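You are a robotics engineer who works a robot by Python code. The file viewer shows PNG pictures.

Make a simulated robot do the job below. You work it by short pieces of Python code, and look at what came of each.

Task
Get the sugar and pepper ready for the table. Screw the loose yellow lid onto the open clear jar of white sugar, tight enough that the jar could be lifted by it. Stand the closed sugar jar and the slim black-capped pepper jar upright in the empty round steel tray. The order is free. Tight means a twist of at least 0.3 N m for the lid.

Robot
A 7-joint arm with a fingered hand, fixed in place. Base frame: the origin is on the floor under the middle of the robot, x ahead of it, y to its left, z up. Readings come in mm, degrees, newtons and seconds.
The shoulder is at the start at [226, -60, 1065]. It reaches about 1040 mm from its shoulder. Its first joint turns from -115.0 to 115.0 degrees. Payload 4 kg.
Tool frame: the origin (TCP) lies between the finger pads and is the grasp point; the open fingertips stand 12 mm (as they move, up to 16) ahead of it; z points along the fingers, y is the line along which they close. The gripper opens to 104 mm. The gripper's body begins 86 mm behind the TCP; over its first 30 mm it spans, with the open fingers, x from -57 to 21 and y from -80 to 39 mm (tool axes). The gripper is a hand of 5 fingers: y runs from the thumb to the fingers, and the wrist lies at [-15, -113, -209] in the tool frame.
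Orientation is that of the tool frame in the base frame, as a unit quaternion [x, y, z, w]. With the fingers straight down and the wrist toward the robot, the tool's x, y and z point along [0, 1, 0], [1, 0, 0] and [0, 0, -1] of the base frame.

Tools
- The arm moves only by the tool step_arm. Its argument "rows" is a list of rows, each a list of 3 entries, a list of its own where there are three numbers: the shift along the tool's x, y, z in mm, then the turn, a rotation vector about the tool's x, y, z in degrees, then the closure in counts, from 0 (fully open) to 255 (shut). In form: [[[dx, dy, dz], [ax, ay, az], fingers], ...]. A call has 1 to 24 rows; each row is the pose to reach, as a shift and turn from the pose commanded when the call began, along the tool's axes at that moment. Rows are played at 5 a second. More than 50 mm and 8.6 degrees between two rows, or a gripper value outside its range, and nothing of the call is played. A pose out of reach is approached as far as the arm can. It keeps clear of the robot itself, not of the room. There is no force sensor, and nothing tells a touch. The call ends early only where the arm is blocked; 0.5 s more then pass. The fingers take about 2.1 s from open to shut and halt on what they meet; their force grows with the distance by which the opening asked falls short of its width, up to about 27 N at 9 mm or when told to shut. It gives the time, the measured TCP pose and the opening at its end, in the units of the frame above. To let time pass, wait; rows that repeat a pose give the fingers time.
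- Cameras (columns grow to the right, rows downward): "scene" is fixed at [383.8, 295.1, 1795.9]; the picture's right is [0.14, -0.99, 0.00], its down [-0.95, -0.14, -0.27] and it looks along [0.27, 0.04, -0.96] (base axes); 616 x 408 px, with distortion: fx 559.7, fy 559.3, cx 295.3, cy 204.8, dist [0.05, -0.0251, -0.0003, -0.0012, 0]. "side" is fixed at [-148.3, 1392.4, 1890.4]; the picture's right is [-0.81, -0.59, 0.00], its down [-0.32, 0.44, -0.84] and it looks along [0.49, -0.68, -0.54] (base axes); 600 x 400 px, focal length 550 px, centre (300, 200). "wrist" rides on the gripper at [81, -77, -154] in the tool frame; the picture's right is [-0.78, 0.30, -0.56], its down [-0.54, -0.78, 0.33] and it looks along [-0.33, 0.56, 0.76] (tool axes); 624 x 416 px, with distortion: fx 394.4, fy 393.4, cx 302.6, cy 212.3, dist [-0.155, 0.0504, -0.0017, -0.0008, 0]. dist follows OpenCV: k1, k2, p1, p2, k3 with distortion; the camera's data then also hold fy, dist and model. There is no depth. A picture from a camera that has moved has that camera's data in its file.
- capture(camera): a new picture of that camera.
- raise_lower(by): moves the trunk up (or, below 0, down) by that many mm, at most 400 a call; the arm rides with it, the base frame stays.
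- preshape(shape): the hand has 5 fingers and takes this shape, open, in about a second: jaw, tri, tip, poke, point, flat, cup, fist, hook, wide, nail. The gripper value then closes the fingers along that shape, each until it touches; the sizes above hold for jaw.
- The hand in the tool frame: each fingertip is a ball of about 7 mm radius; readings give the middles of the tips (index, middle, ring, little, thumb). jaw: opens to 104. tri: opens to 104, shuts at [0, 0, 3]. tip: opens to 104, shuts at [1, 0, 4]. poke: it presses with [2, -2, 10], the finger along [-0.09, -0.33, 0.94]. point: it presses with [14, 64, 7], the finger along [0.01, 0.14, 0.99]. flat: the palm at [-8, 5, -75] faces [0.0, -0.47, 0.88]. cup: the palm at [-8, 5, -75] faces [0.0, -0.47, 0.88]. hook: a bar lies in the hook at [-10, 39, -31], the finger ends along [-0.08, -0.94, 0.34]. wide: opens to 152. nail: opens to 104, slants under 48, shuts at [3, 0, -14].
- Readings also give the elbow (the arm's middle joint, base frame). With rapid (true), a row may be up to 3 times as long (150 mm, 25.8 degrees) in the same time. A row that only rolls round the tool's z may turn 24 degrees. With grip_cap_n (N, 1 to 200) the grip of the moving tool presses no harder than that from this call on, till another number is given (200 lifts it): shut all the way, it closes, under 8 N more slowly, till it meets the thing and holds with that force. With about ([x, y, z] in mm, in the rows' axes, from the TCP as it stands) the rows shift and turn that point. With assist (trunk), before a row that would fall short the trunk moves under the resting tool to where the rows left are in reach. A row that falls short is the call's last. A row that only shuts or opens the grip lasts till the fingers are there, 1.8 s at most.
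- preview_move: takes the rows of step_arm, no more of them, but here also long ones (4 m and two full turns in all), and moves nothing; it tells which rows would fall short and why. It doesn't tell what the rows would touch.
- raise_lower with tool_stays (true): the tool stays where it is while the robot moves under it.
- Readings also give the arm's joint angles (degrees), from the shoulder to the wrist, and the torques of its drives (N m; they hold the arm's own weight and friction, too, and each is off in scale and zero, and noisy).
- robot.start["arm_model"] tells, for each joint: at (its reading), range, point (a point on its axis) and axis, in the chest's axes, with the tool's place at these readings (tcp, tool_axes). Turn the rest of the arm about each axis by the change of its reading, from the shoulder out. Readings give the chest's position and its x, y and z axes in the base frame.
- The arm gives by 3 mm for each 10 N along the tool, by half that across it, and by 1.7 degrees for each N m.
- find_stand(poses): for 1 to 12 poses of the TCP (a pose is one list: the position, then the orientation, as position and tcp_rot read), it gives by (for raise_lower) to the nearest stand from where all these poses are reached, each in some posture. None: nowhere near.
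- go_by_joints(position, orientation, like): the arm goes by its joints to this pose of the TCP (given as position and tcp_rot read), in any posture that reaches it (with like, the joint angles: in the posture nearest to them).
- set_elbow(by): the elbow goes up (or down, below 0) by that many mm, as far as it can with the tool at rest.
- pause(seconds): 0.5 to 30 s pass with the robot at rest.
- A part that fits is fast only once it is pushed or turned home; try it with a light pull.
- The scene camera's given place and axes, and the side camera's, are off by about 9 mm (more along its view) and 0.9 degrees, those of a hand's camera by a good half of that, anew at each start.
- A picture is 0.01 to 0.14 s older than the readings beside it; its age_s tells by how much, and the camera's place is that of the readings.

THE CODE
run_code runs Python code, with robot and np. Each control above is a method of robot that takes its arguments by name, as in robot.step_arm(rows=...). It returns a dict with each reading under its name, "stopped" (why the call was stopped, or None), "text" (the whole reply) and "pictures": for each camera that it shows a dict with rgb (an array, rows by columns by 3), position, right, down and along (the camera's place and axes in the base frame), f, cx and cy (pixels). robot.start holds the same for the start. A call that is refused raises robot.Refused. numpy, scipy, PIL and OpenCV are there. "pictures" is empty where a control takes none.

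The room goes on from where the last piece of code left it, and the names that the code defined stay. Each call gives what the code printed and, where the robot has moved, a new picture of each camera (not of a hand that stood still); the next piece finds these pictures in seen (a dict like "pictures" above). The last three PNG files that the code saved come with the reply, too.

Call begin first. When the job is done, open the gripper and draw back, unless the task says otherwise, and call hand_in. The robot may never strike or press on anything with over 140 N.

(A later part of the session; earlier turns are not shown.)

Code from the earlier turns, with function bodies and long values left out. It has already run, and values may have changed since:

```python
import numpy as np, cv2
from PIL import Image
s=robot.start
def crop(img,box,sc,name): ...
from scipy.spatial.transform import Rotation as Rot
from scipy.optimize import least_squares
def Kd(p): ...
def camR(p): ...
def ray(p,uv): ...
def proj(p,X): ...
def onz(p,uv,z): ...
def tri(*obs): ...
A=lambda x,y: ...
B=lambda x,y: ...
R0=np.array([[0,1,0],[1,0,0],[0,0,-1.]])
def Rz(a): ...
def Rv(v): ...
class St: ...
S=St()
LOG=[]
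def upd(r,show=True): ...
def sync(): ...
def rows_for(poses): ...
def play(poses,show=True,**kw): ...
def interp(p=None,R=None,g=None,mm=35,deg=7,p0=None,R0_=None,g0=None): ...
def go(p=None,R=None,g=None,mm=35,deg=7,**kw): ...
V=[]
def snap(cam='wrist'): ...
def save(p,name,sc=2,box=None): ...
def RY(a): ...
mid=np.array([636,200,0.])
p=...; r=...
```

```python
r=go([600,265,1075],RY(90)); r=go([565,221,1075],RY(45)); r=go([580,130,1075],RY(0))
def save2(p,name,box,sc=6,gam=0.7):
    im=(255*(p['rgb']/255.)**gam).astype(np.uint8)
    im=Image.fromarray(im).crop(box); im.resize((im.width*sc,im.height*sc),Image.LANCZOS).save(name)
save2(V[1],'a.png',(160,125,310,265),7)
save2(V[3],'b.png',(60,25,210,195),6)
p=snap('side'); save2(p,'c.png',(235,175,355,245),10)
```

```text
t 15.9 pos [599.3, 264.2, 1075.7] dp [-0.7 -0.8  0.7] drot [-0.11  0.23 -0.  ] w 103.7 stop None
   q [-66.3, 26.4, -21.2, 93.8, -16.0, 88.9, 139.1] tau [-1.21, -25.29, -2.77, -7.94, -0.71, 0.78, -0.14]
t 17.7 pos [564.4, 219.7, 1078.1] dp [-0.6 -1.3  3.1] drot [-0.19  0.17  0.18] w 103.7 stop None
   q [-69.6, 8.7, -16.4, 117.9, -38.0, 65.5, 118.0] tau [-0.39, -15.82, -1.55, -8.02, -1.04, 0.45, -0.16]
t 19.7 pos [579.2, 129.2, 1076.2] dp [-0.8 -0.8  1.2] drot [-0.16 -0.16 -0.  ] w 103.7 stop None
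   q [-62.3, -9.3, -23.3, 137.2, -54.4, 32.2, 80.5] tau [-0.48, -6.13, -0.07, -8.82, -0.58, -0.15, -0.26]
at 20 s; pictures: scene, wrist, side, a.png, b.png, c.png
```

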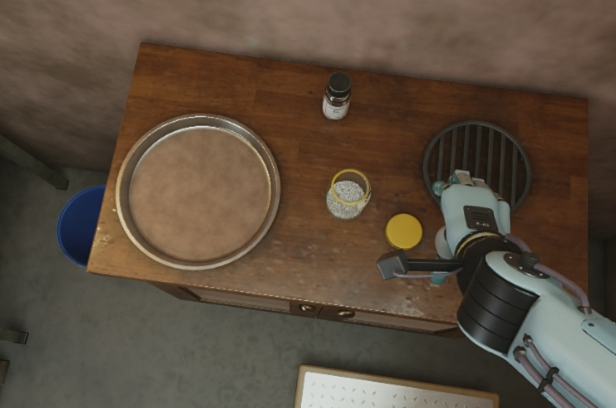

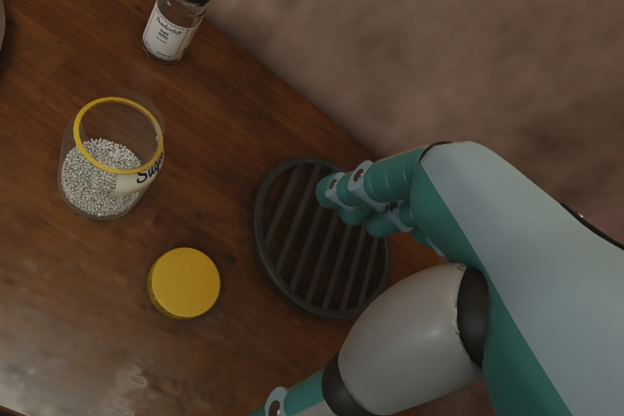

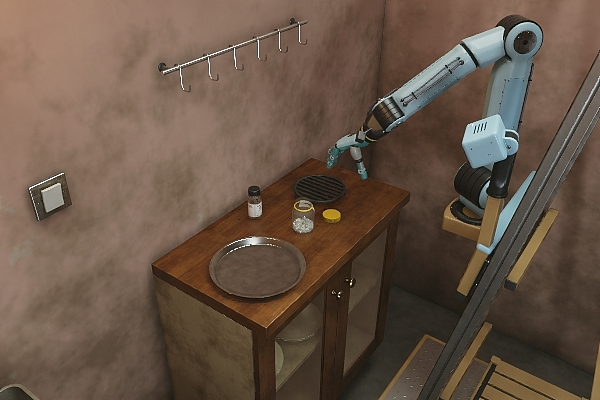

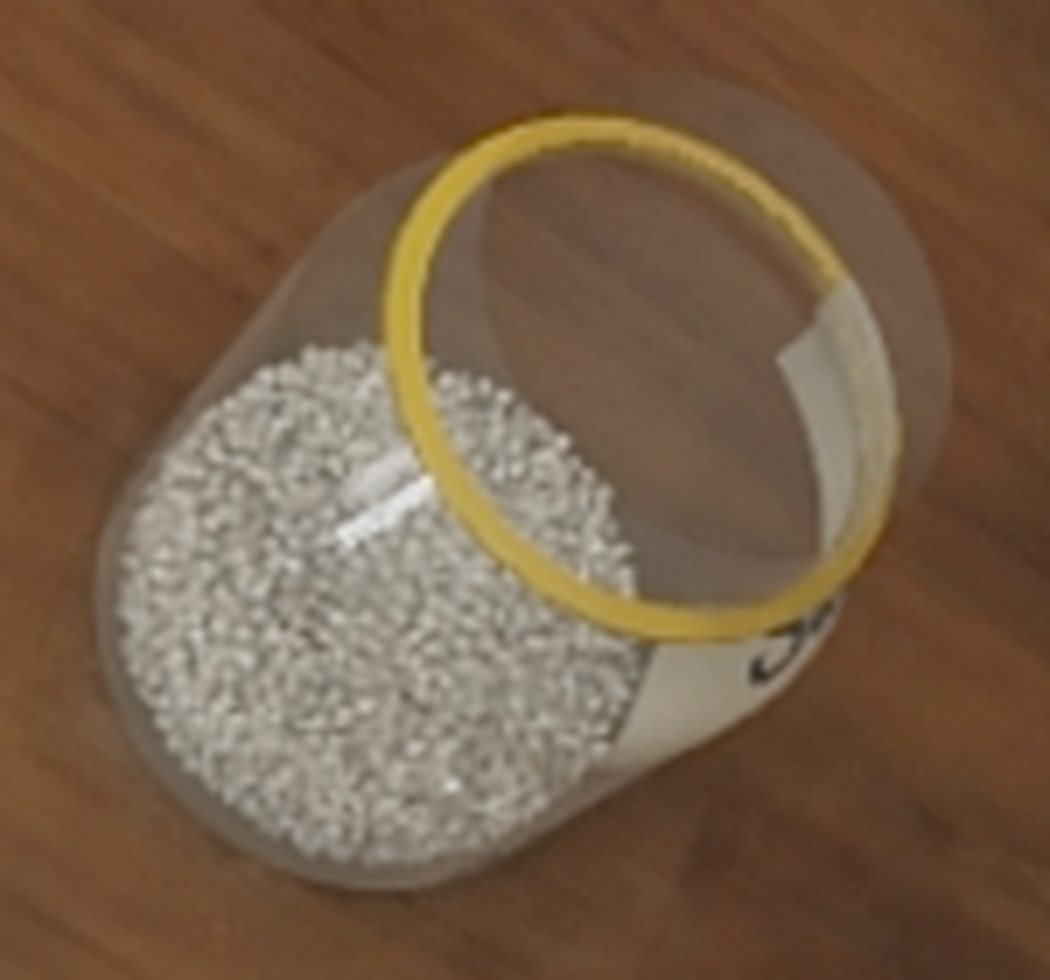

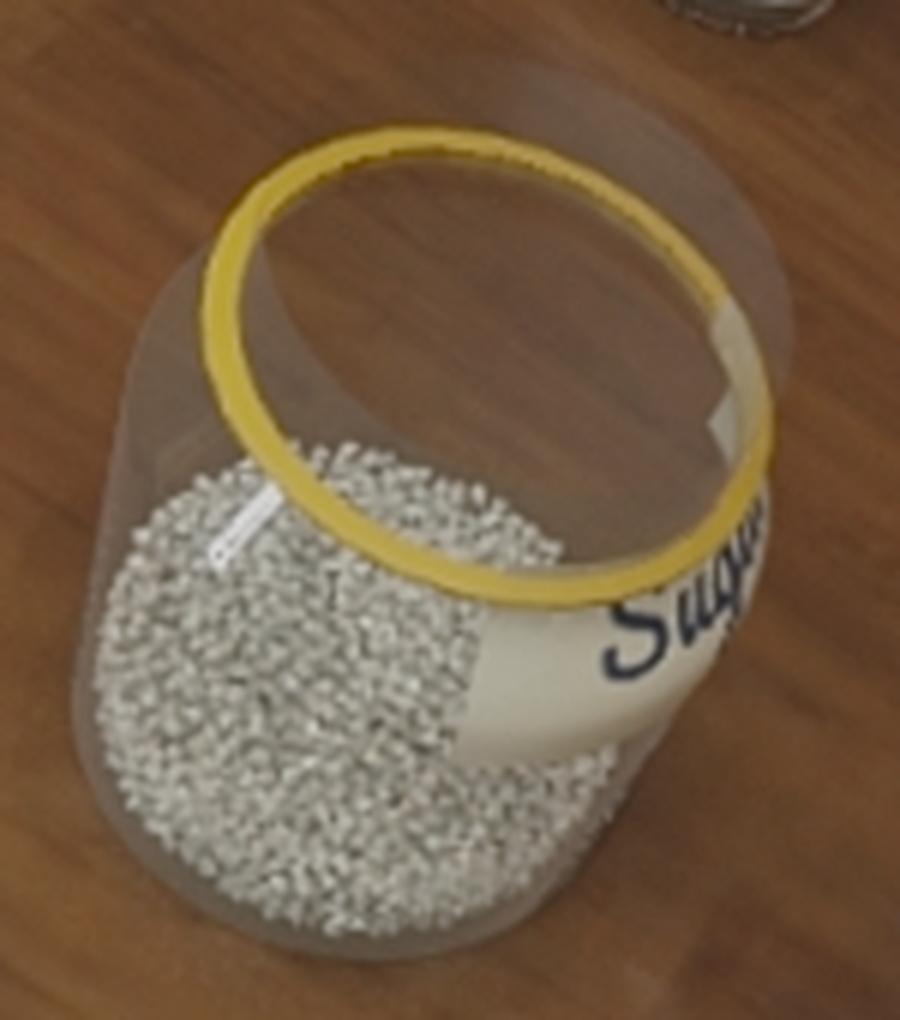

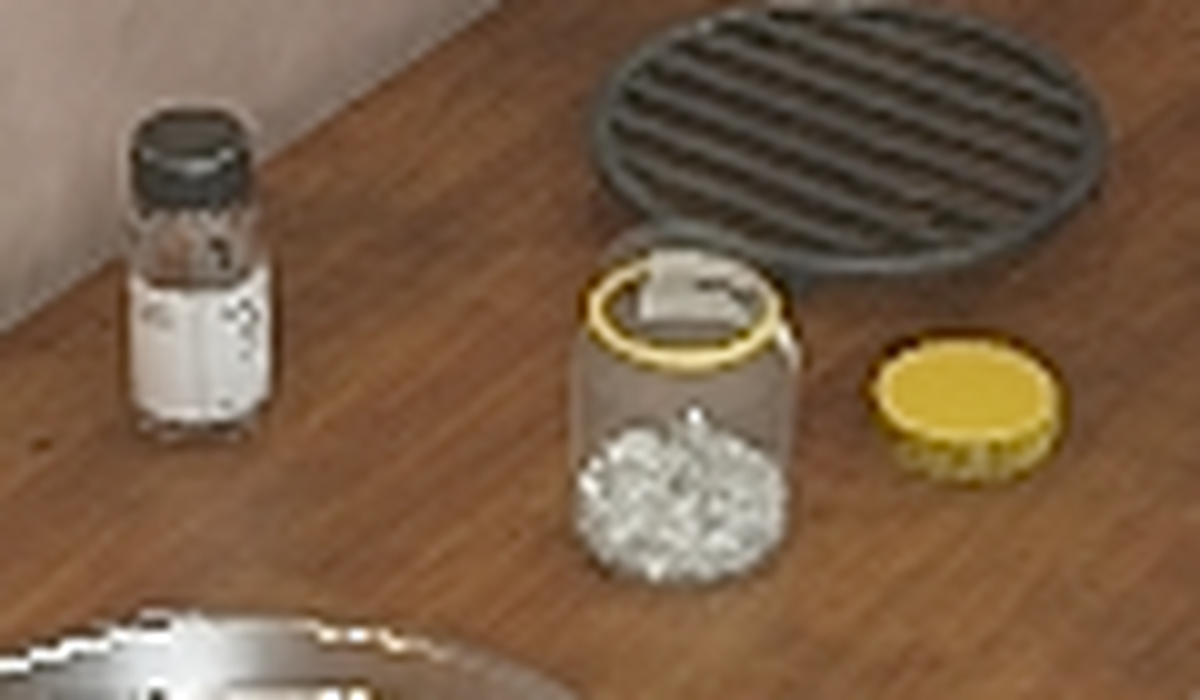

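```python
snap('wrist')
W=[v for v in V if v['cam']=='wrist']
def ymask(p,up=4):
    im=cv2.resize(p['rgb'],None,fx=up,fy=up,interpolation=cv2.INTER_CUBIC).astype(float)
    R_,G_,B_=im[...,0],im[...,1],im[...,2]
    return ((G_/(R_+1)>0.66)&((G_-B_)/(G_+1)>0.42)&(G_>45)).astype(np.uint8)
def hull_near(p,X,rad,up=4):
    m=ymask(p,up); c=proj(p,X); d=np.linalg.norm(X-p['position']); rp=rad/d*p['f']
    yy,xx=np.mgrid[:m.shape[0],:m.shape[1]]; m=m*(((xx+.5)/up-.5-c[0])**2+((yy+.5)/up-.5-c[1])**2<rp**2)
    m=cv2.morphologyEx(m.astype(np.uint8),cv2.MORPH_OPEN,np.ones((5,5),np.uint8))
    n,l,st,_=cv2.connectedComponentsWithStats(m); keep=[i for i in range(1,n) if st[i,4]>0.15*st[1:,4].max()]
    m=np.isin(l,keep).astype(np.uint8)
    cs,_=cv2.findContours(m,cv2.RETR_EXTERNAL,cv2.CHAIN_APPROX_NONE); pts=np.vstack(cs).reshape(-1,2)
    h=cv2.convexHull(pts); 
    keep=np.array([q for q in pts[::6] if cv2.pointPolygonTest(h,(float(q[0]),float(q[1])),True)<2])
    return (keep+.5)/up-.5
tiles=[]
for p in W:
    p['ring']=hull_near(p,np.array([652,250,975.]),46); p['lid']=hull_near(p,np.array([614,150,905.]),48)
    im=cv2.resize(p['rgb'],None,fx=2,fy=2)
    for q in np.vstack([p['ring'],p['lid']]): cv2.circle(im,tuple(int(a) for a in (q+.5)*2),1,(0,0,255),-1)
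    tiles.append(im[:,:750])
Image.fromarray(np.vstack([np.hstack(tiles[:4]),np.hstack(tiles[4:8])])).resize((1800,1000)).save('a.png')
```

```text
at 20 s; pictures: a.png
```

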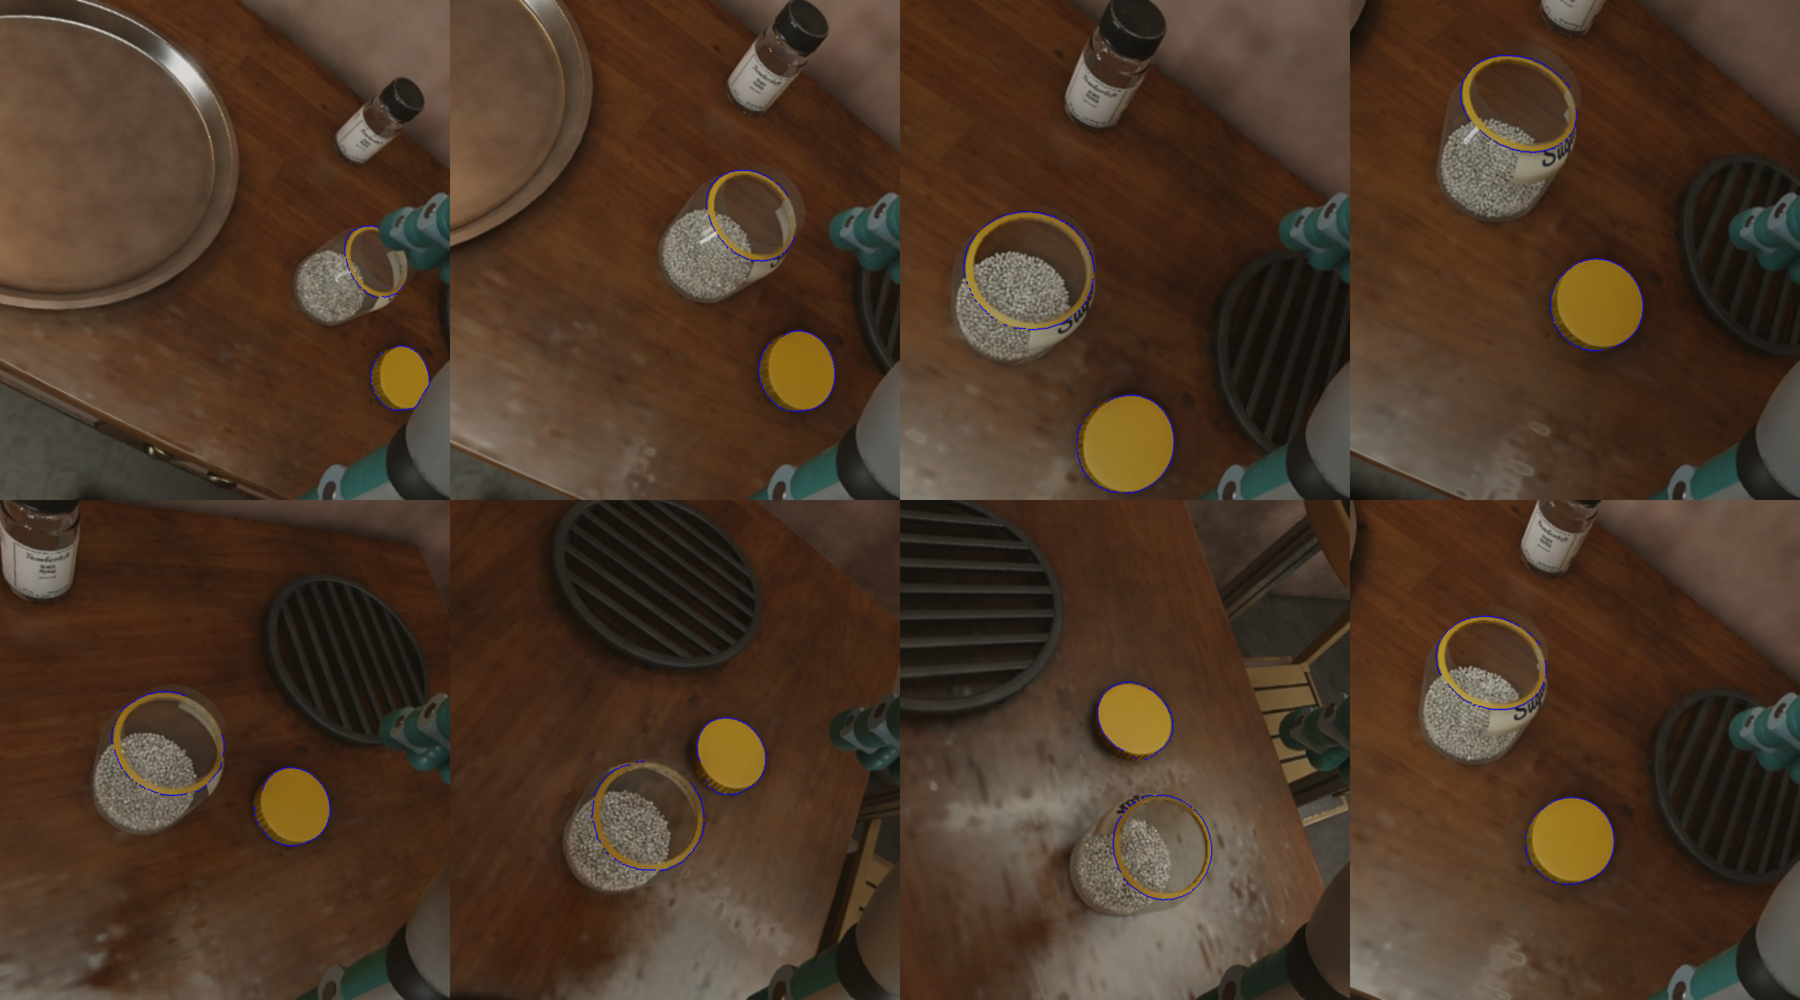

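```python
def corr(p,e,dv=np.zeros(6)):
    # e: camera-frame mount correction (t mm, rot deg); dv: base-frame per-view correction about the tcp
    M=camR(p); q=dict(p); pos=p['position']+M.T@e[:3]; M2=Rv(e[3:]).T@M
    Q=Rv(dv[3:]); pos=p['tcp']+Q@(pos-p['tcp'])+dv[:3]; M2=M2@Q.T
    q['position']=pos; q['right'],q['down'],q['along']=M2; return q
def cylres(p,uv,cx,cy,z0,z1,r):
    a=onz(p,uv,z0)[:,:2]-[cx,cy]; b=onz(p,uv,z1)[:,:2]-[cx,cy]; d=b-a
    t=np.clip(-(a*d).sum(1)/((d*d).sum(1)+1e-9),0,1); return np.linalg.norm(a+t[:,None]*d,axis=1)-r
# rectified table views
xs=np.arange(480,900,0.75); ys=np.arange(-100,450,0.75); GX,GY=np.meshgrid(xs,ys,indexing='ij')
def rect(p,z):
    X=np.c_[GX.ravel(),GY.ravel(),np.full(GX.size,z)]
    Xc=(X-p['position'])@camR(p).T; ok=(Xc[:,2]>0)&(np.hypot(Xc[:,0],Xc[:,1])<1.2*Xc[:,2])
    uv=proj(p,X); uv[~ok]=-50; uv=uv.reshape(*GX.shape,2).astype(np.float32)
    return cv2.remap(p['rgb'],uv[...,0],uv[...,1],cv2.INTER_CUBIC)
RE=[rect(p,890) for p in W]
def woodmask(im):
    f=cv2.GaussianBlur(im,(0,0),1.5).astype(float); m=(f[...,0]>1.45*f[...,1])&(f[...,0]>35)
    return cv2.erode(m.astype(np.uint8),np.ones((51,51),np.uint8))
def hp(im):
    g=np.log(im.astype(np.float32).sum(2)+10); return cv2.GaussianBlur(g,(0,0),1.3)-cv2.GaussianBlur(g,(0,0),6)
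H=[hp(a) for a in RE]; MK=[woodmask(a) for a in RE]
M_=[]
for i in range(len(W)):
  for j in range(i+1,len(W)):
    for a in range(45,GX.shape[0]-45,30):
      for b in range(45,GX.shape[1]-45,30):
        if MK[i][a,b] and MK[j][a,b]:
            T=H[i][a-22:a+23,b-22:b+23]; Sx=H[j][a-42:a+43,b-42:b+43]
            c=cv2.matchTemplate(Sx,T,cv2.TM_CCOEFF_NORMED); u,v=np.unravel_index(c.argmax(),c.shape)
            if c.max()>0.7 and 3<u<37 and 3<v<37 and min(c[u,v]-c[u,v+3],c[u,v]-c[u,v-3],c[u,v]-c[u+3,v],c[u,v]-c[u-3,v])>0.06:
                du=.5*(c[u-1,v]-c[u+1,v])/(c[u-1,v]-2*c[u,v]+c[u+1,v]); dv=.5*(c[u,v-1]-c[u,v+1])/(c[u,v-1]-2*c[u,v]+c[u,v+1])
                Xi=np.array([xs[a],ys[b],890]); Xj=Xi+[.75*(u+du-20),.75*(v+dv-20),0]
                M_.append((i,j,proj(W[i],Xi),proj(W[j],Xj)))
print(len(M_))
from collections import defaultdict
MM=defaultdict(list)
for i,j,a,b in M_: MM[i,j].append(np.r_[a,b])
MM={k:np.array(v) for k,v in MM.items()}; print({k:len(v) for k,v in MM.items()})
n=len(W)
def res(x):
    e=x[:6]; jr=x[6:11]; ld=x[11:16]; zt=x[16]; dv=x[17:].reshape(n,6); C=[corr(p,e,dv[i]) for i,p in enumerate(W)]; o=[]
    for i,q in enumerate(C):
        o.append(cylres(q,W[i]['ring'][::3],*jr)/0.8)
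        if i>0:o.append(cylres(q,W[i]['lid'][::3],*ld)/0.8)
    for (i,j),m in MM.items(): o.append((onz(C[i],m[:,:2],zt)-onz(C[j],m[:,2:],zt))[:,:2].ravel()/0.8)
    o+= [e[:3]/4,e[3:]/0.5,(dv[:,:3]/0.8).ravel(),(dv[:,3:]/0.15).ravel(),[(jr[3]-jr[2]-3)/1]]
    return np.concatenate(o)
x0=np.r_[np.zeros(6),652,250,972,975,31,614,150,890,905,30,890,np.zeros(6*n)]
f=least_squares(res,x0,loss='soft_l1'); x=f.x
np.set_printoptions(suppress=True,precision=2,linewidth=150)
print('e',x[:6],'\nring',x[6:11],'\nlid',x[11:16],'zt',x[16]); print(x[17:].reshape(n,6)); print(np.median(abs(f.fun)),f.fun.std())
cov=np.linalg.inv(f.jac.T@f.jac); print(np.sqrt(np.diag(cov))[:17])
E=x[:6].copy(); DV=x[17:].reshape(n,6).copy()
```

```text
463
{(0, 1): 38, (0, 2): 21, (0, 3): 7, (0, 4): 11, (0, 7): 15, (1, 2): 32, (1, 3): 20, (1, 4): 16, (1, 5): 3, (1, 7): 27, (2, 3): 26, (2, 4): 26, (2, 5): 12, (2, 7): 34, (3, 4): 29, (3, 5): 12, (3, 6): 1, (3, 7): 32, (4, 5): 24, (4, 6): 13, (4, 7): 26, (5, 6): 24, (5, 7): 13, (6, 7): 1}
e [ 1.8  -6.78  3.54 -0.13  0.05 -0.06] 
ring [650.38 249.62 991.96 992.66  28.86] 
lid [609.41 150.92 914.03 925.52  28.76] zt 910.2236506865319
[[-0.22 -0.24  0.1  -0.    0.08 -0.07]
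 [ 1.05 -0.61  0.43 -0.    0.01 -0.02]
 [-0.64 -0.12 -0.28  0.07 -0.04  0.09]
 [ 0.25  0.33 -0.19 -0.03 -0.05  0.07]
 [-0.65  0.27  0.19  0.04  0.03 -0.03]
 [ 0.51 -0.09 -0.95 -0.07  0.04 -0.  ]
 [-0.33 -0.07  0.72  0.09  0.01 -0.05]
 [ 0.22  0.51 -0.13  0.06  0.    0.02]]
0.13966493655835022 0.5868566349475747
[3.22 2.1  4.4  0.16 0.12 0.21 0.53 0.52 5.84 5.84 0.19 0.58 0.61 5.97 5.94 0.19 5.96]
at 20 s; pictures: none, as the robot has not moved
```

```python
r=upd(robot.preshape(shape='tri')); print(r['fingertips'])
for pp,Rm in (([600,170,1090],Rv([-25,0,0])@R0),([620,200,1090],Rv([0,25,0])@R0),([590,190,1090],Rv([22,0,0])@Rv([0,10,0])@R0),([600,170,1080],Rv([0,-15,0])@R0)):
    ps=interp(pp,Rm); pr=robot.preview_move(rows=rows_for(ps)); print(pr['text'][:200])
    if 'every row' in pr['text']:
        play(ps); snap()
go([600,150,1060],R0)
W2=[v for v in V if v['cam']=='wrist'][8:]
Image.fromarray(np.vstack([np.hstack([w['rgb'] for w in W2[:2]]),np.hstack([w['rgb'] for w in (W2+W2)[2:4]])])).save('a.png')
for g in (40,80,100,120,160):
    r=go(g=g,show=False); print(g,r['gripper_width'],r['fingertips'])
```

```text
t 20.6 pos [579.2, 129.0, 1076.4] dp [-0.8 -1.   1.4] drot [-0.16 -0.16 -0.16] w 102.1 stop None
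   q [-62.2, -9.3, -23.3, 137.1, -54.4, 32.3, 80.7] tau [-0.44, -5.55, 0.02, -9.06, -0.58, -0.05, -0.25]
[[9.2, 57.7, 2.9], [-8.2, 59.0, 4.3], [-25.3, -7.2, -52.1], [-37.3, -9.0, -56.8], [-0.4, -59.5, 1.5]]
every row is in reach
fingertips at the last pose, as now bent (base frame): [[656.0, 176.0, 1085.0], [657.0, 159.0, 1092.0], [591.0, 168.0, 1149.0], [589.0, 160.0, 1159.0], [539.0, 168.0, 1089.0]]
t 22.0 pos [598.3, 169.1, 1091.6] dp [-1.7 -0.9  1.6] drot [-0.07 -0.25 -0.03] w 102.1 stop None
   q [-66.0, 5.0, -17.1, 122.6, -52.7, 55.9, 73.1] tau [-1.27, -13.28, -1.34, -8.23, -1.06, 0.43, -0.17]
every row is in reach
fingertips at the last pose, as now bent (base frame): [[670.0, 208.0, 1064.0], [670.0, 190.0, 1063.0], [635.0, 174.0, 1144.0], [637.0, 163.0, 1151.0], [563.0, 199.0, 1115.0]]
t 23.8 pos [617.0, 199.4, 1091.5] dp [-3.  -0.6  1.5] drot [-0.02 -0.01 -0.08] w 102.1 stop None
   q [-50.0, 8.7, -18.8, 110.9, -4.6, 50.6, 34.3] tau [-0.41, -16.98, -1.13, -9.22, -0.03, -0.13, -0.19]
every row is in reach
fingertips at the last pose, as now bent (base frame): [[645.0, 202.0, 1083.0], [646.0, 186.0, 1075.0], [591.0, 145.0, 1133.0], [591.0, 132.0, 1136.0], [529.0, 186.0, 1099.0]]
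t 25.2 pos [588.8, 188.6, 1091.8] dp [-1.2 -1.4  1.8] drot [-0.22  0.05  0.15] w 102.1 stop None
   q [-49.3, -5.7, -20.3, 132.6, 7.1, 18.9, 27.8] tau [-1.27, -8.63, -1.01, -8.88, 0.2, -0.72, -0.29]
every row is in reach
fingertips at the last pose, as now bent (base frame): [[655.0, 178.0, 1093.0], [656.0, 160.0, 1093.0], [577.0, 144.0, 1133.0], [574.0, 133.0, 1139.0], [541.0, 169.0, 1064.0]]
t 26.7 pos [599.4, 168.3, 1082.6] dp [-0.6 -1.7  2.6] drot [-0.   -0.11 -0.  ] w 102.1 stop None
   q [-25.8, -5.5, 19.0, 139.7, -83.7, 32.6, 115.5] tau [-0.97, -8.93, -0.89, -8.05, -0.74, 0.65, -0.14]
t 27.9 pos [598.9, 150.3, 1061.8] dp [-1.1  0.3  1.8] drot [-0.    0.   -0.24] w 102.1 stop None
   q [-24.5, -3.3, 12.2, 134.9, -51.5, 26.7, 79.6] tau [-0.87, -8.87, -0.94, -8.29, -0.42, -0.12, -0.19]
40 89.0 [[8.8, 51.4, 4.1], [-8.9, 50.9, 4.0], [-24.5, -7.3, -54.7], [-37.2, -8.0, -62.6], [0.3, -50.3, 2.4]]
80 70.2 [[8.8, 43.4, 3.9], [-9.0, 41.8, 4.8], [-24.5, -7.3, -54.7], [-36.2, -7.4, -61.9], [-0.1, -43.6, 3.3]]
100 61.1 [[9.1, 37.8, 4.8], [-9.1, 38.0, 3.8], [-25.1, -8.6, -54.8], [-36.2, -7.4, -61.9], [0.5, -39.7, 2.8]]
120 53.9 [[9.1, 33.5, 4.7], [-9.3, 34.4, 4.1], [-24.5, -7.3, -54.8], [-36.2, -7.4, -61.9], [0.9, -34.7, 3.2]]
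160 38.8 [[9.5, 26.6, 3.7], [-9.1, 25.9, 3.0], [-24.5, -7.3, -54.8], [-36.2, -7.4, -61.9], [0.2, -26.6, 2.9]]
at 34 s; pictures: scene, wrist, side, a.png
```

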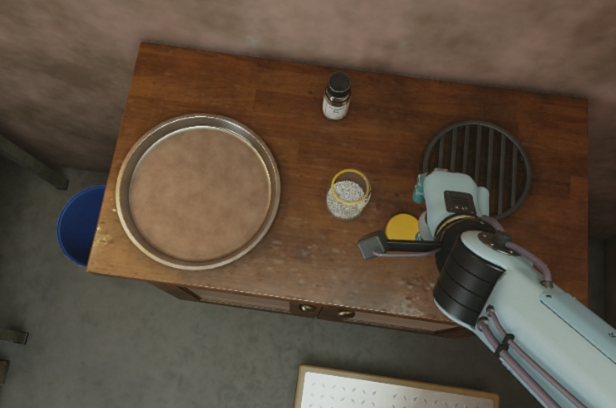

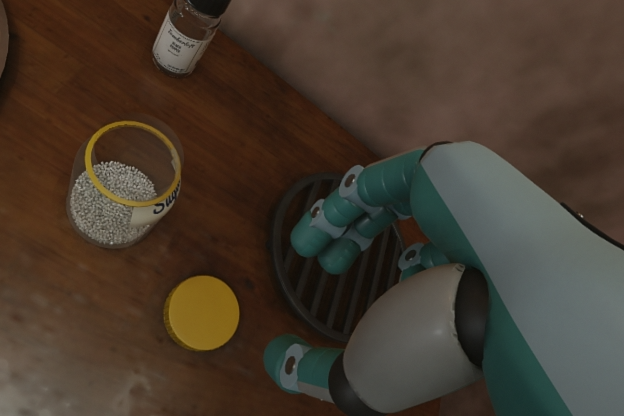

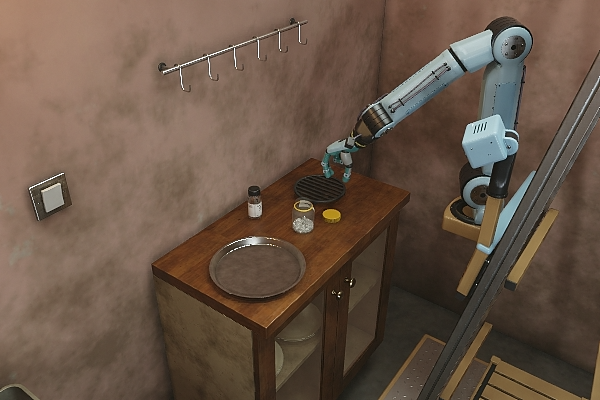

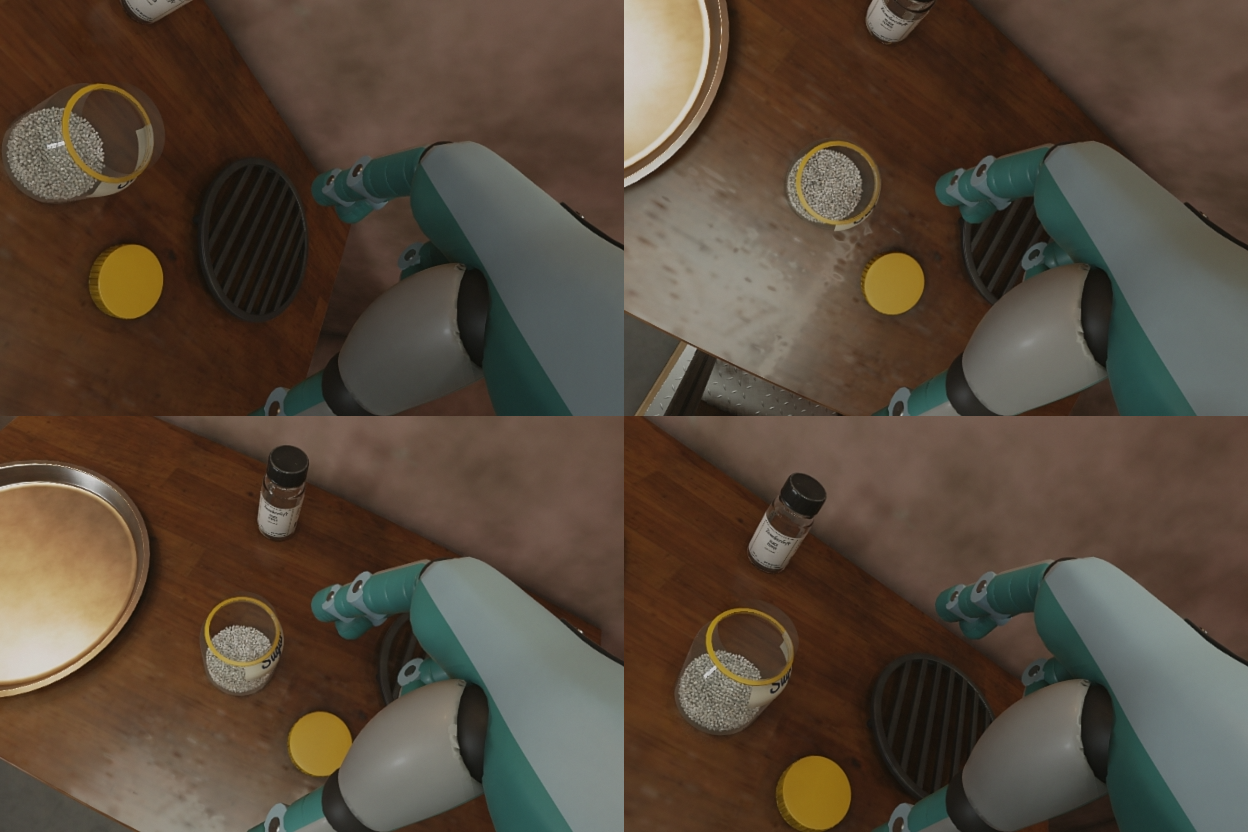

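```python
snap()
W=[v for v in V if v['cam']=='wrist']
for p in W[8:]:
    q=corr(p,E); p['ring']=hull_near(q,np.array([650.4,249.6,992.]),40); p['lid']=hull_near(q,np.array([609.4,150.9,919.]),42)
n=len(W)
def res(x):
    e=x[:6]; jr=x[6:11]; ld=x[11:16]; zt=x[16]; dv=x[17:].reshape(n,6); C=[corr(p,e,dv[i]) for i,p in enumerate(W)]; o=[]
    for i,q in enumerate(C):
        o.append(cylres(q,W[i]['ring'][::3],*jr)/0.8)
        if i not in(0,10):o.append(cylres(q,W[i]['lid'][::3],*ld)/0.8)
    for (i,j),m in MM.items(): o.append((onz(C[i],m[:,:2],zt)-onz(C[j],m[:,2:],zt))[:,:2].ravel()/0.8)
    o+= [e[:3]/4,e[3:]/0.5,(dv[:,:3]/0.6).ravel(),(dv[:,3:]/0.1).ravel(),[(jr[3]-jr[2]-3)/1]]
    return np.concatenate(o)
f=least_squares(res,np.r_[x[:17],np.zeros(6*n)],loss='soft_l1'); x=f.x
print('e',x[:6],'\nring',x[6:11],'\nlid',x[11:16],'zt',x[16]); print(x[17:].reshape(n,6)); print(np.median(abs(f.fun)),f.fun.std())
cov=np.linalg.inv(f.jac.T@f.jac); print(np.sqrt(np.diag(cov))[:17])
E=x[:6].copy(); DV=x[17:].reshape(n,6).copy()
def overlay(q,circles,name,sc=3,box=None,pts=[],gam=0.75):
    im=(255*(q['rgb']/255.)**gam).astype(np.uint8); im=cv2.resize(im,None,fx=sc,fy=sc,interpolation=cv2.INTER_CUBIC)
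    t=np.linspace(0,2*np.pi,72)
    for cx,cy,z,r_ in circles:
        for u in proj(q,np.c_[cx+r_*np.cos(t),cy+r_*np.sin(t),z+0*t]): cv2.circle(im,tuple(int(round(a)) for a in (u+.5)*sc-.5),1,(255,0,0),-1)
    for X,r_ in pts:
        u=proj(q,X); cv2.circle(im,tuple(int(round(a)) for a in (u+.5)*sc-.5),int(sc*r_*q['f']/np.linalg.norm(X-q['position'])),(255,0,255),1)
    if box: im=im[box[1]*sc:box[3]*sc,box[0]*sc:box[2]*sc]
    Image.fromarray(im).save(name)
q=corr(W[-1],E,DV[-1]); tips=[(S.mp+S.mR@np.array(t),7) for t in S.last['fingertips']]
overlay(q,[(x[6],x[7],x[9]+13,27),(x[6],x[7],x[16],34),(x[11],x[12],x[16],x[15]),(x[11],x[12],x[14],x[15])],'a.png',3,(40,80,420,416),tips)
```

```text
e [-3.93 -3.6  10.2  -0.11  0.06 -0.04] 
ring [650.82 249.54 982.06 982.65  29.  ] 
lid [609.63 150.42 903.29 915.46  28.84] zt 899.9236842166387
[[-0.23 -0.31  0.21 -0.02  0.06 -0.08]
 [ 1.17 -0.91  0.56 -0.03  0.01 -0.05]
 [-0.22 -0.64  0.01  0.02 -0.04  0.06]
 [ 0.29 -0.32  0.01 -0.06 -0.03  0.03]
 [-0.75  0.03  0.43  0.02  0.03 -0.05]
 [ 0.51 -0.06 -0.53 -0.04  0.01 -0.02]
 [-0.19  0.05  0.63  0.05  0.01 -0.04]
 [ 0.29 -0.07  0.18  0.03  0.   -0.02]
 [-2.12  0.85 -0.46  0.01  0.08  0.03]
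 [-0.54 -0.32 -0.23 -0.01 -0.02  0.06]
 [ 0.41  0.45  0.25  0.04 -0.04  0.  ]
 [ 0.43  0.69 -0.41  0.07 -0.01 -0.  ]
 [-0.07  1.12 -0.87  0.02 -0.    0.05]]
0.1611274356788961 0.5885415693024258
[0.86 0.74 1.32 0.12 0.08 0.15 0.38 0.38 1.4  1.41 0.15 0.43 0.45 1.56 1.51 0.15 1.54]
at 34 s; pictures: a.png
```

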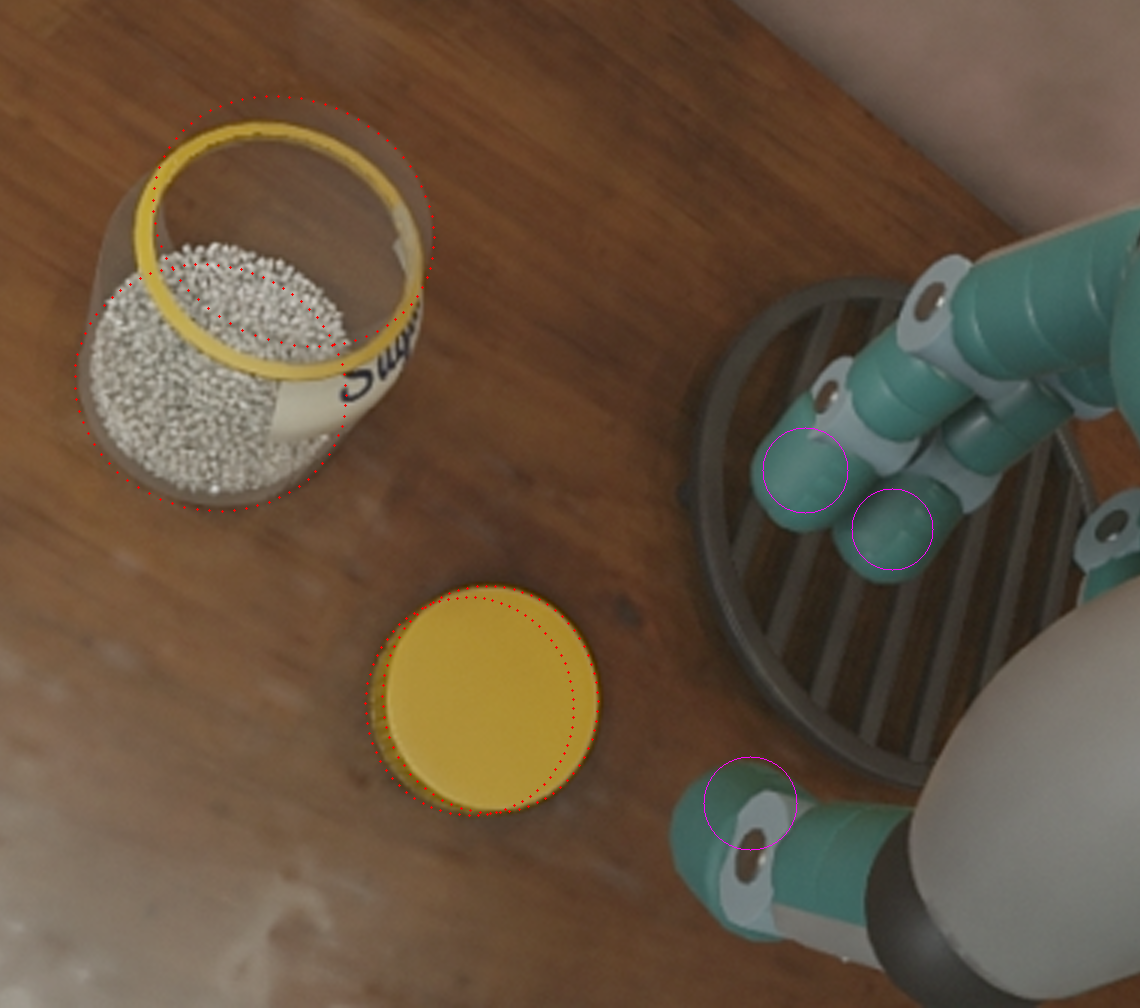

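```python
JAR=np.array([650.8,249.5]); LID=np.array([609.6,150.4]); ZT=900.
go(g=20,show=False)
for name,P in(('lid',np.r_[LID,913]),('jar',np.r_[JAR,1000])):
    for a in(-60,-45,-30,-15,0,150,165):
        ps=[(P,RY(0),20),(P,RY(a),20)]
        t=robot.preview_move(rows=rows_for(ps))['text']; print(name,a,t.split('fingertips')[0][:300])
```

```text
lid -60 every row is in reach

lid -45 every row is in reach

lid -30 every row is in reach

lid -15 every row is in reach

lid 0 every row is in reach

lid 150 every row is in reach

lid 165 every row is in reach

jar -60 every row is in reach

jar -45 every row is in reach

jar -30 every row is in reach

jar -15 every row is in reach

jar 0 every row is in reach

jar 150 every row is in reach

jar 165 every row is in reach
at 35 s; pictures: scene, wrist, side
```

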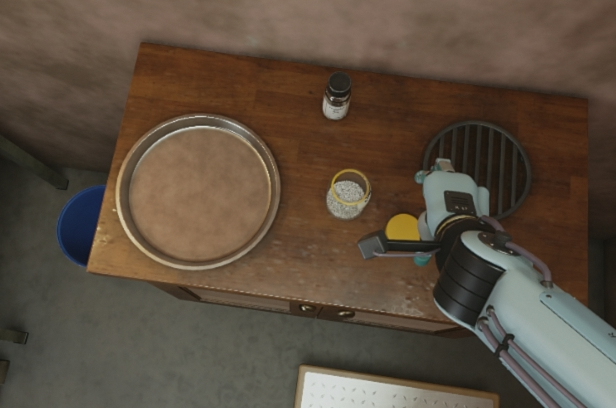

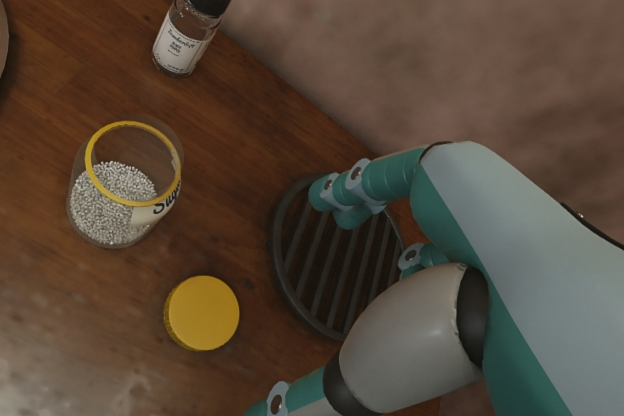

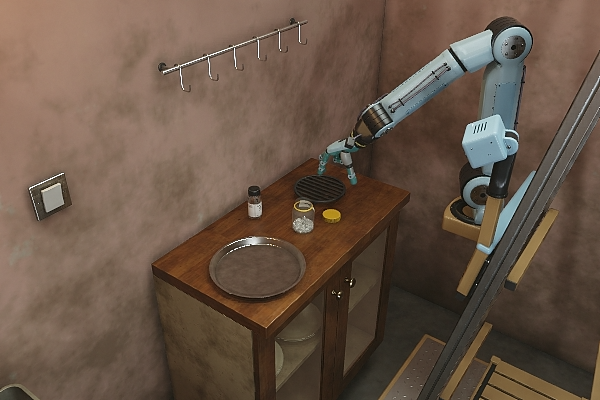

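```python
q=corr(W[-1],E,DV[-1])
print('trivet edge',onz(q,[(270,240),(272,215),(275,270),(290,300)],912))
def fix(P,tol=0.7,axes=(1,1,1),n=2):
    for _ in range(n):
        d=(np.array(P)-S.mp)*np.array(axes)
        if np.linalg.norm(d)<tol: break
        go(S.p+d,show=False)
    print('at',S.mp,'cmd',S.p)
go(np.r_[LID,990],RY(0),g=55,mm=25)
go(np.r_[LID,940],mm=15); fix(np.r_[LID,940])
p=snap(); q=corr(p,E)
tips=[(S.mp+S.mR@np.array(t),7) for t in S.last['fingertips']]
overlay(q,[(*LID,900,29),(*LID,916,29)],'a.png',3,(120,120,460,416),tips)
```

```text
trivet edge [[695.98 122.11 912.  ]
 [719.64 129.74 912.  ]
 [672.85 106.95 912.  ]
 [655.1   83.13 912.  ]]
t 36.3 pos [609.6, 149.7, 991.3] dp [ 0.  -0.7  1.3] drot [ 0.   -0.   -0.24] w 82.1 stop None
   q [-24.3, 5.7, 12.0, 139.0, -80.3, 22.3, 109.4] tau [-1.2, -12.94, -0.62, -6.88, -0.37, 0.32, -0.13]
t 37.7 pos [608.3, 148.7, 942.0] dp [-1.3 -1.7  2. ] drot [ 0.   -0.   -0.24] w 82.1 stop None
   q [-28.9, 12.1, 7.7, 141.7, -102.3, 23.0, 133.1] tau [-0.09, -15.11, -0.1, -6.12, -0.41, 0.79, -0.2]
at [609.5 150.2 939.4] cmd [612.4 151.9 938.2]
at 39 s; pictures: scene, wrist, side, a.png
```

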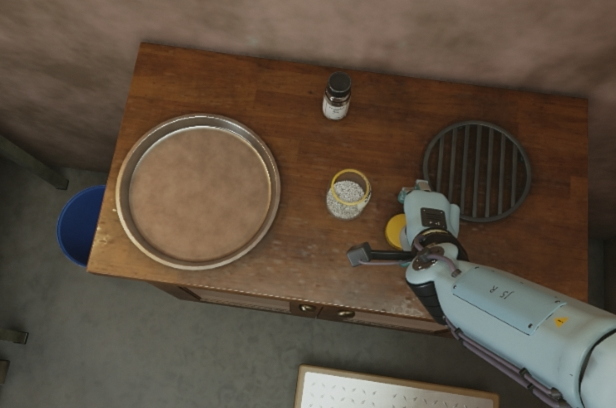

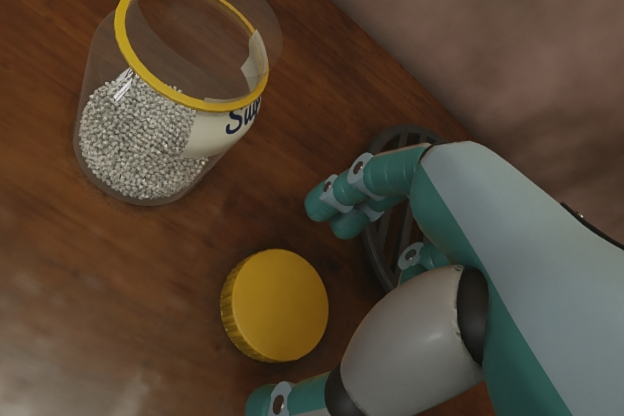

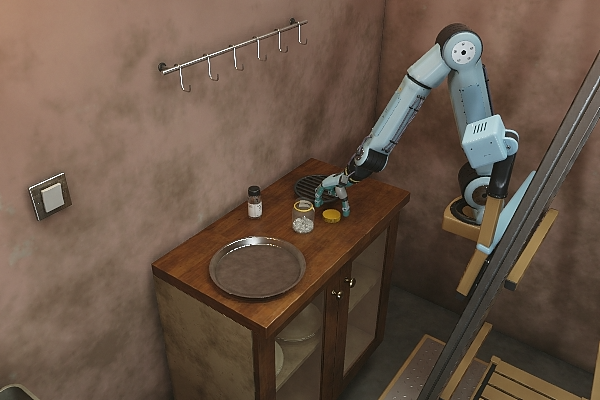

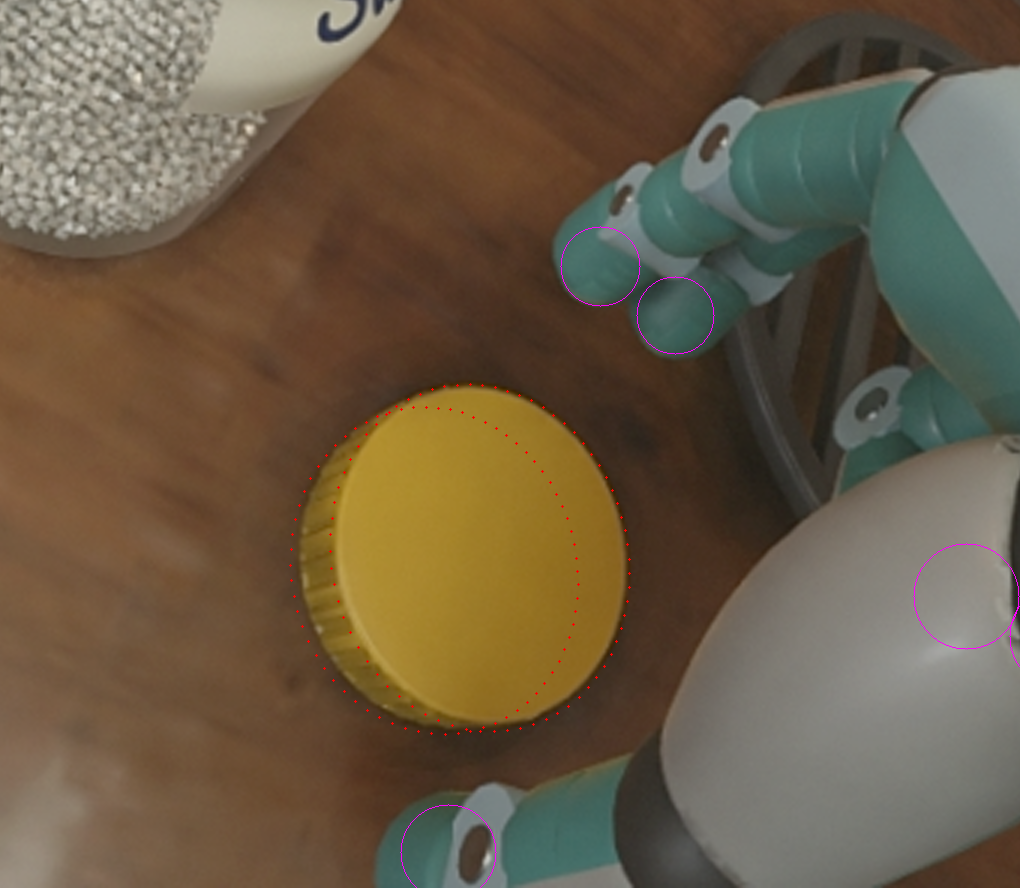

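```python
go(S.p+[0,0,-18],mm=8); fix(np.r_[LID+[0.3,0],921])
go(S.p+[0,0,-7],mm=4); fix(np.r_[LID+[0.3,0],914],n=1)
r=go(g=85); print(r['fingertips'])
r=go(g=255,grip_cap_n=8); print(r['fingertips'])
p=snap(); q=corr(p,E)
tips=[(S.mp+S.mR@np.array(t),7) for t in S.last['fingertips']]
overlay(q,[(*LID,900,29),(*LID,916,29)],'a.png',3,(120,120,460,416),tips)
```

```text
t 39.8 pos [610.2, 150.8, 921.9] dp [-2.2 -1.1  1.7] drot [-0.08 -0.08 -0.16] w 82.1 stop None
   q [-28.1, 15.6, 8.9, 141.9, -109.9, 24.7, 141.2] tau [-0.59, -15.73, -0.03, -5.48, -0.35, 0.77, -0.19]
at [611.3 150.3 920.9] cmd [611.8 151.2 918.6]
t 41.5 pos [609.9, 149.5, 913.1] dp [-1.9 -1.7  1.5] drot [ 0.   -0.   -0.24] w 82.1 stop None
   q [-27.4, 16.9, 9.4, 142.2, -113.0, 25.6, 144.4] tau [-0.97, -16.46, 0.19, -5.78, -0.28, 0.81, -0.22]
at [610.2 149.2 914.9] cmd [611.8 152.1 912.5]
t 43.3 pos [610.5, 149.4, 915.1] dp [-1.3 -2.7  2.6] drot [ 0.   -0.   -0.24] w 68.9 stop None
   q [-27.6, 16.8, 9.4, 142.0, -112.4, 25.5, 143.7] tau [-0.69, -17.32, -0.37, -5.45, -0.3, 0.73, -0.15]
[[8.9, 41.4, 3.5], [-9.2, 40.5, 4.2], [-24.5, -7.3, -54.8], [-36.4, -8.0, -62.5], [-0.1, -42.0, 3.4]]
t 44.8 pos [610.5, 149.4, 915.2] dp [-1.3 -2.7  2.7] drot [ 0.   -0.   -0.24] w 51.2 stop None
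   q [-27.6, 16.8, 9.4, 142.0, -112.4, 25.5, 143.7] tau [-1.0, -16.94, -0.38, -6.16, -0.4, 0.7, -0.14]
[[9.3, 31.9, 3.9], [-8.5, 32.0, 4.3], [-24.8, -7.3, -57.6], [-35.5, -7.5, -63.0], [0.1, -35.3, 3.5]]
at 45 s; pictures: scene, wrist, side, a.png
```

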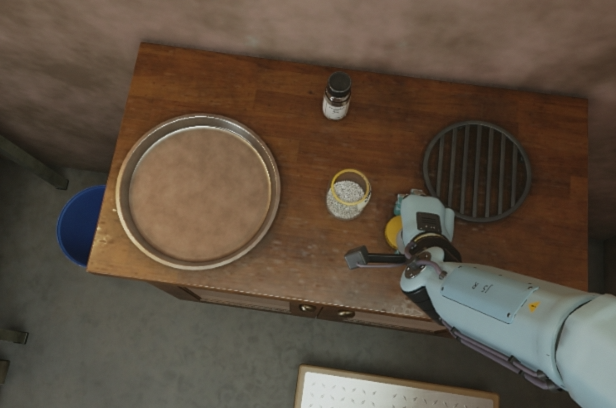

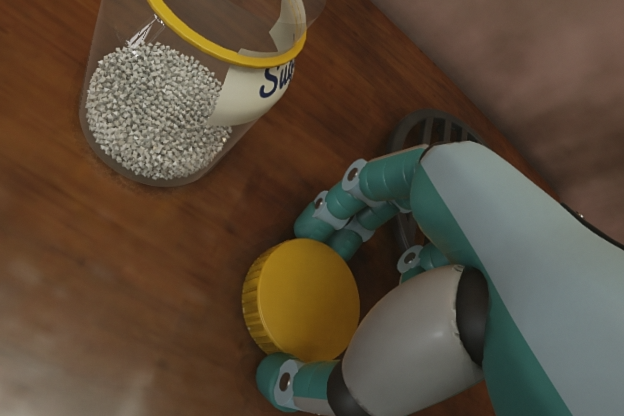

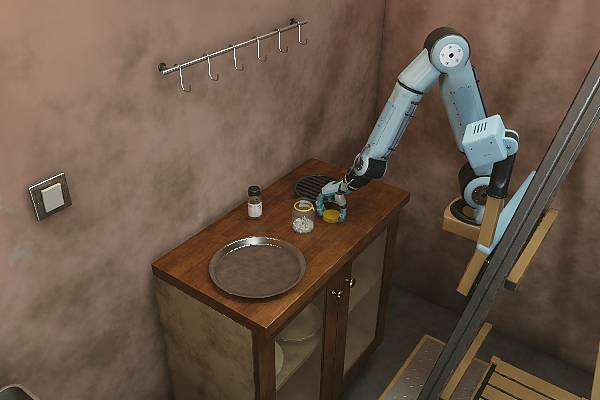

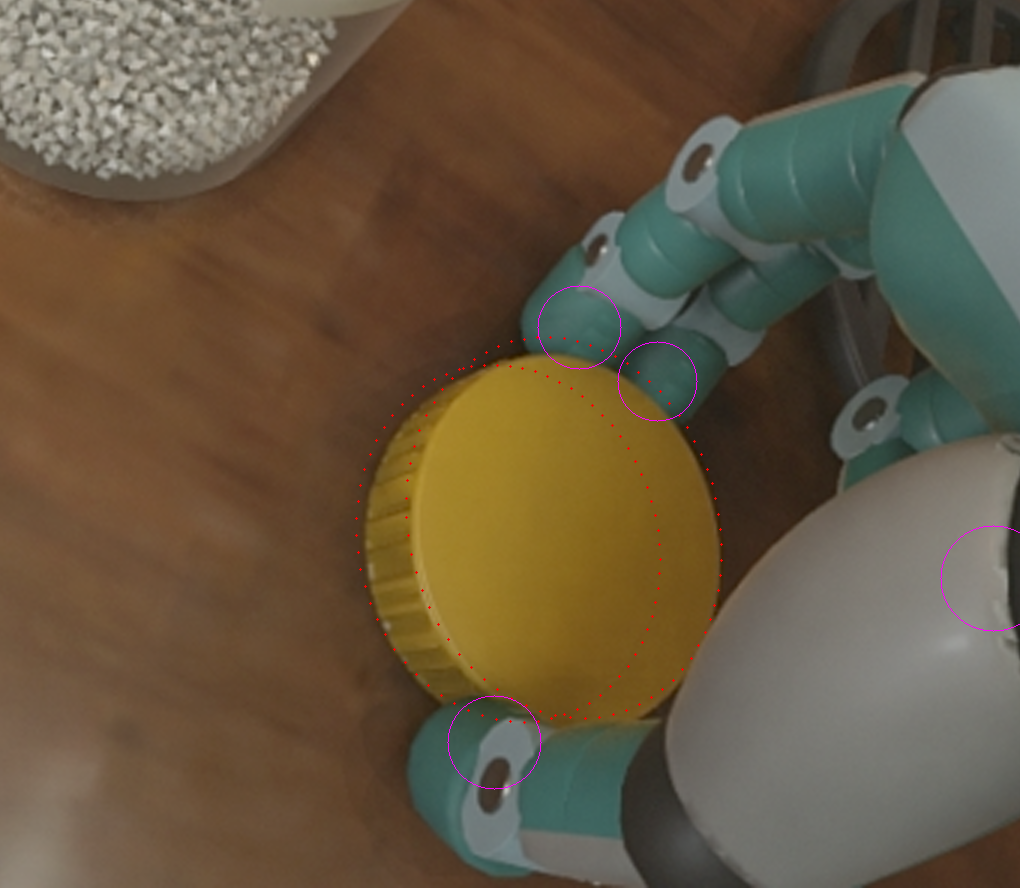

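```python
pg=p
go(g=255,grip_cap_n=14,show=False)
go(S.p+[0,0,20],mm=7); r=go(S.p+[0,0,95],mm=25); print(r['fingertips'])
p=snap()
def lidfit(p,x0=None,fixr=None):
    q=corr(p,E); c=p['tcp']+p['R']@np.array([0,-1.5,7]); uv=hull_near(q,c,40)
    # tool-frame camera
    t=dict(q); t['position']=p['R'].T@(q['position']-p['tcp'])
    for k in('right','down','along'): t[k]=p['R'].T@q[k]
    return t,uv
t,uv=lidfit(p); t0,uv0=lidfit(pg)
im=cv2.resize(p['rgb'],None,fx=5,fy=5,interpolation=cv2.INTER_CUBIC)
for u in uv: cv2.circle(im,tuple(int(a) for a in (u+.5)*5),2,(0,0,255),-1)
for u in uv0: cv2.circle(im,tuple(int(a) for a in (u+.5)*5),2,(255,0,0),-1)
Image.fromarray(im[1000:2000,1100:2000]).save('a.png')
```

```text
t 46.8 pos [610.5, 152.8, 934.4] dp [-1.3  0.7  1.9] drot [ 0.   -0.   -0.24] w 48.6 stop None
   q [-28.5, 13.7, 8.4, 141.3, -104.8, 23.7, 135.8] tau [-0.96, -15.98, -1.47, -6.07, -0.16, 0.52, -0.21]
t 48.1 pos [609.6, 153.1, 1029.1] dp [-2.2  1.   1.6] drot [-0.08 -0.08 -0.24] w 48.6 stop None
   q [-27.4, 1.3, 9.0, 135.9, -62.7, 24.0, 91.0] tau [-0.58, -12.42, -0.68, -8.22, -0.38, 0.26, -0.18]
[[8.8, 31.2, 3.1], [-9.9, 31.0, 4.6], [-24.6, -4.7, -64.4], [-36.5, -5.0, -69.9], [-0.2, -33.7, 3.1]]
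at 48 s; pictures: scene, wrist, side, a.png
```

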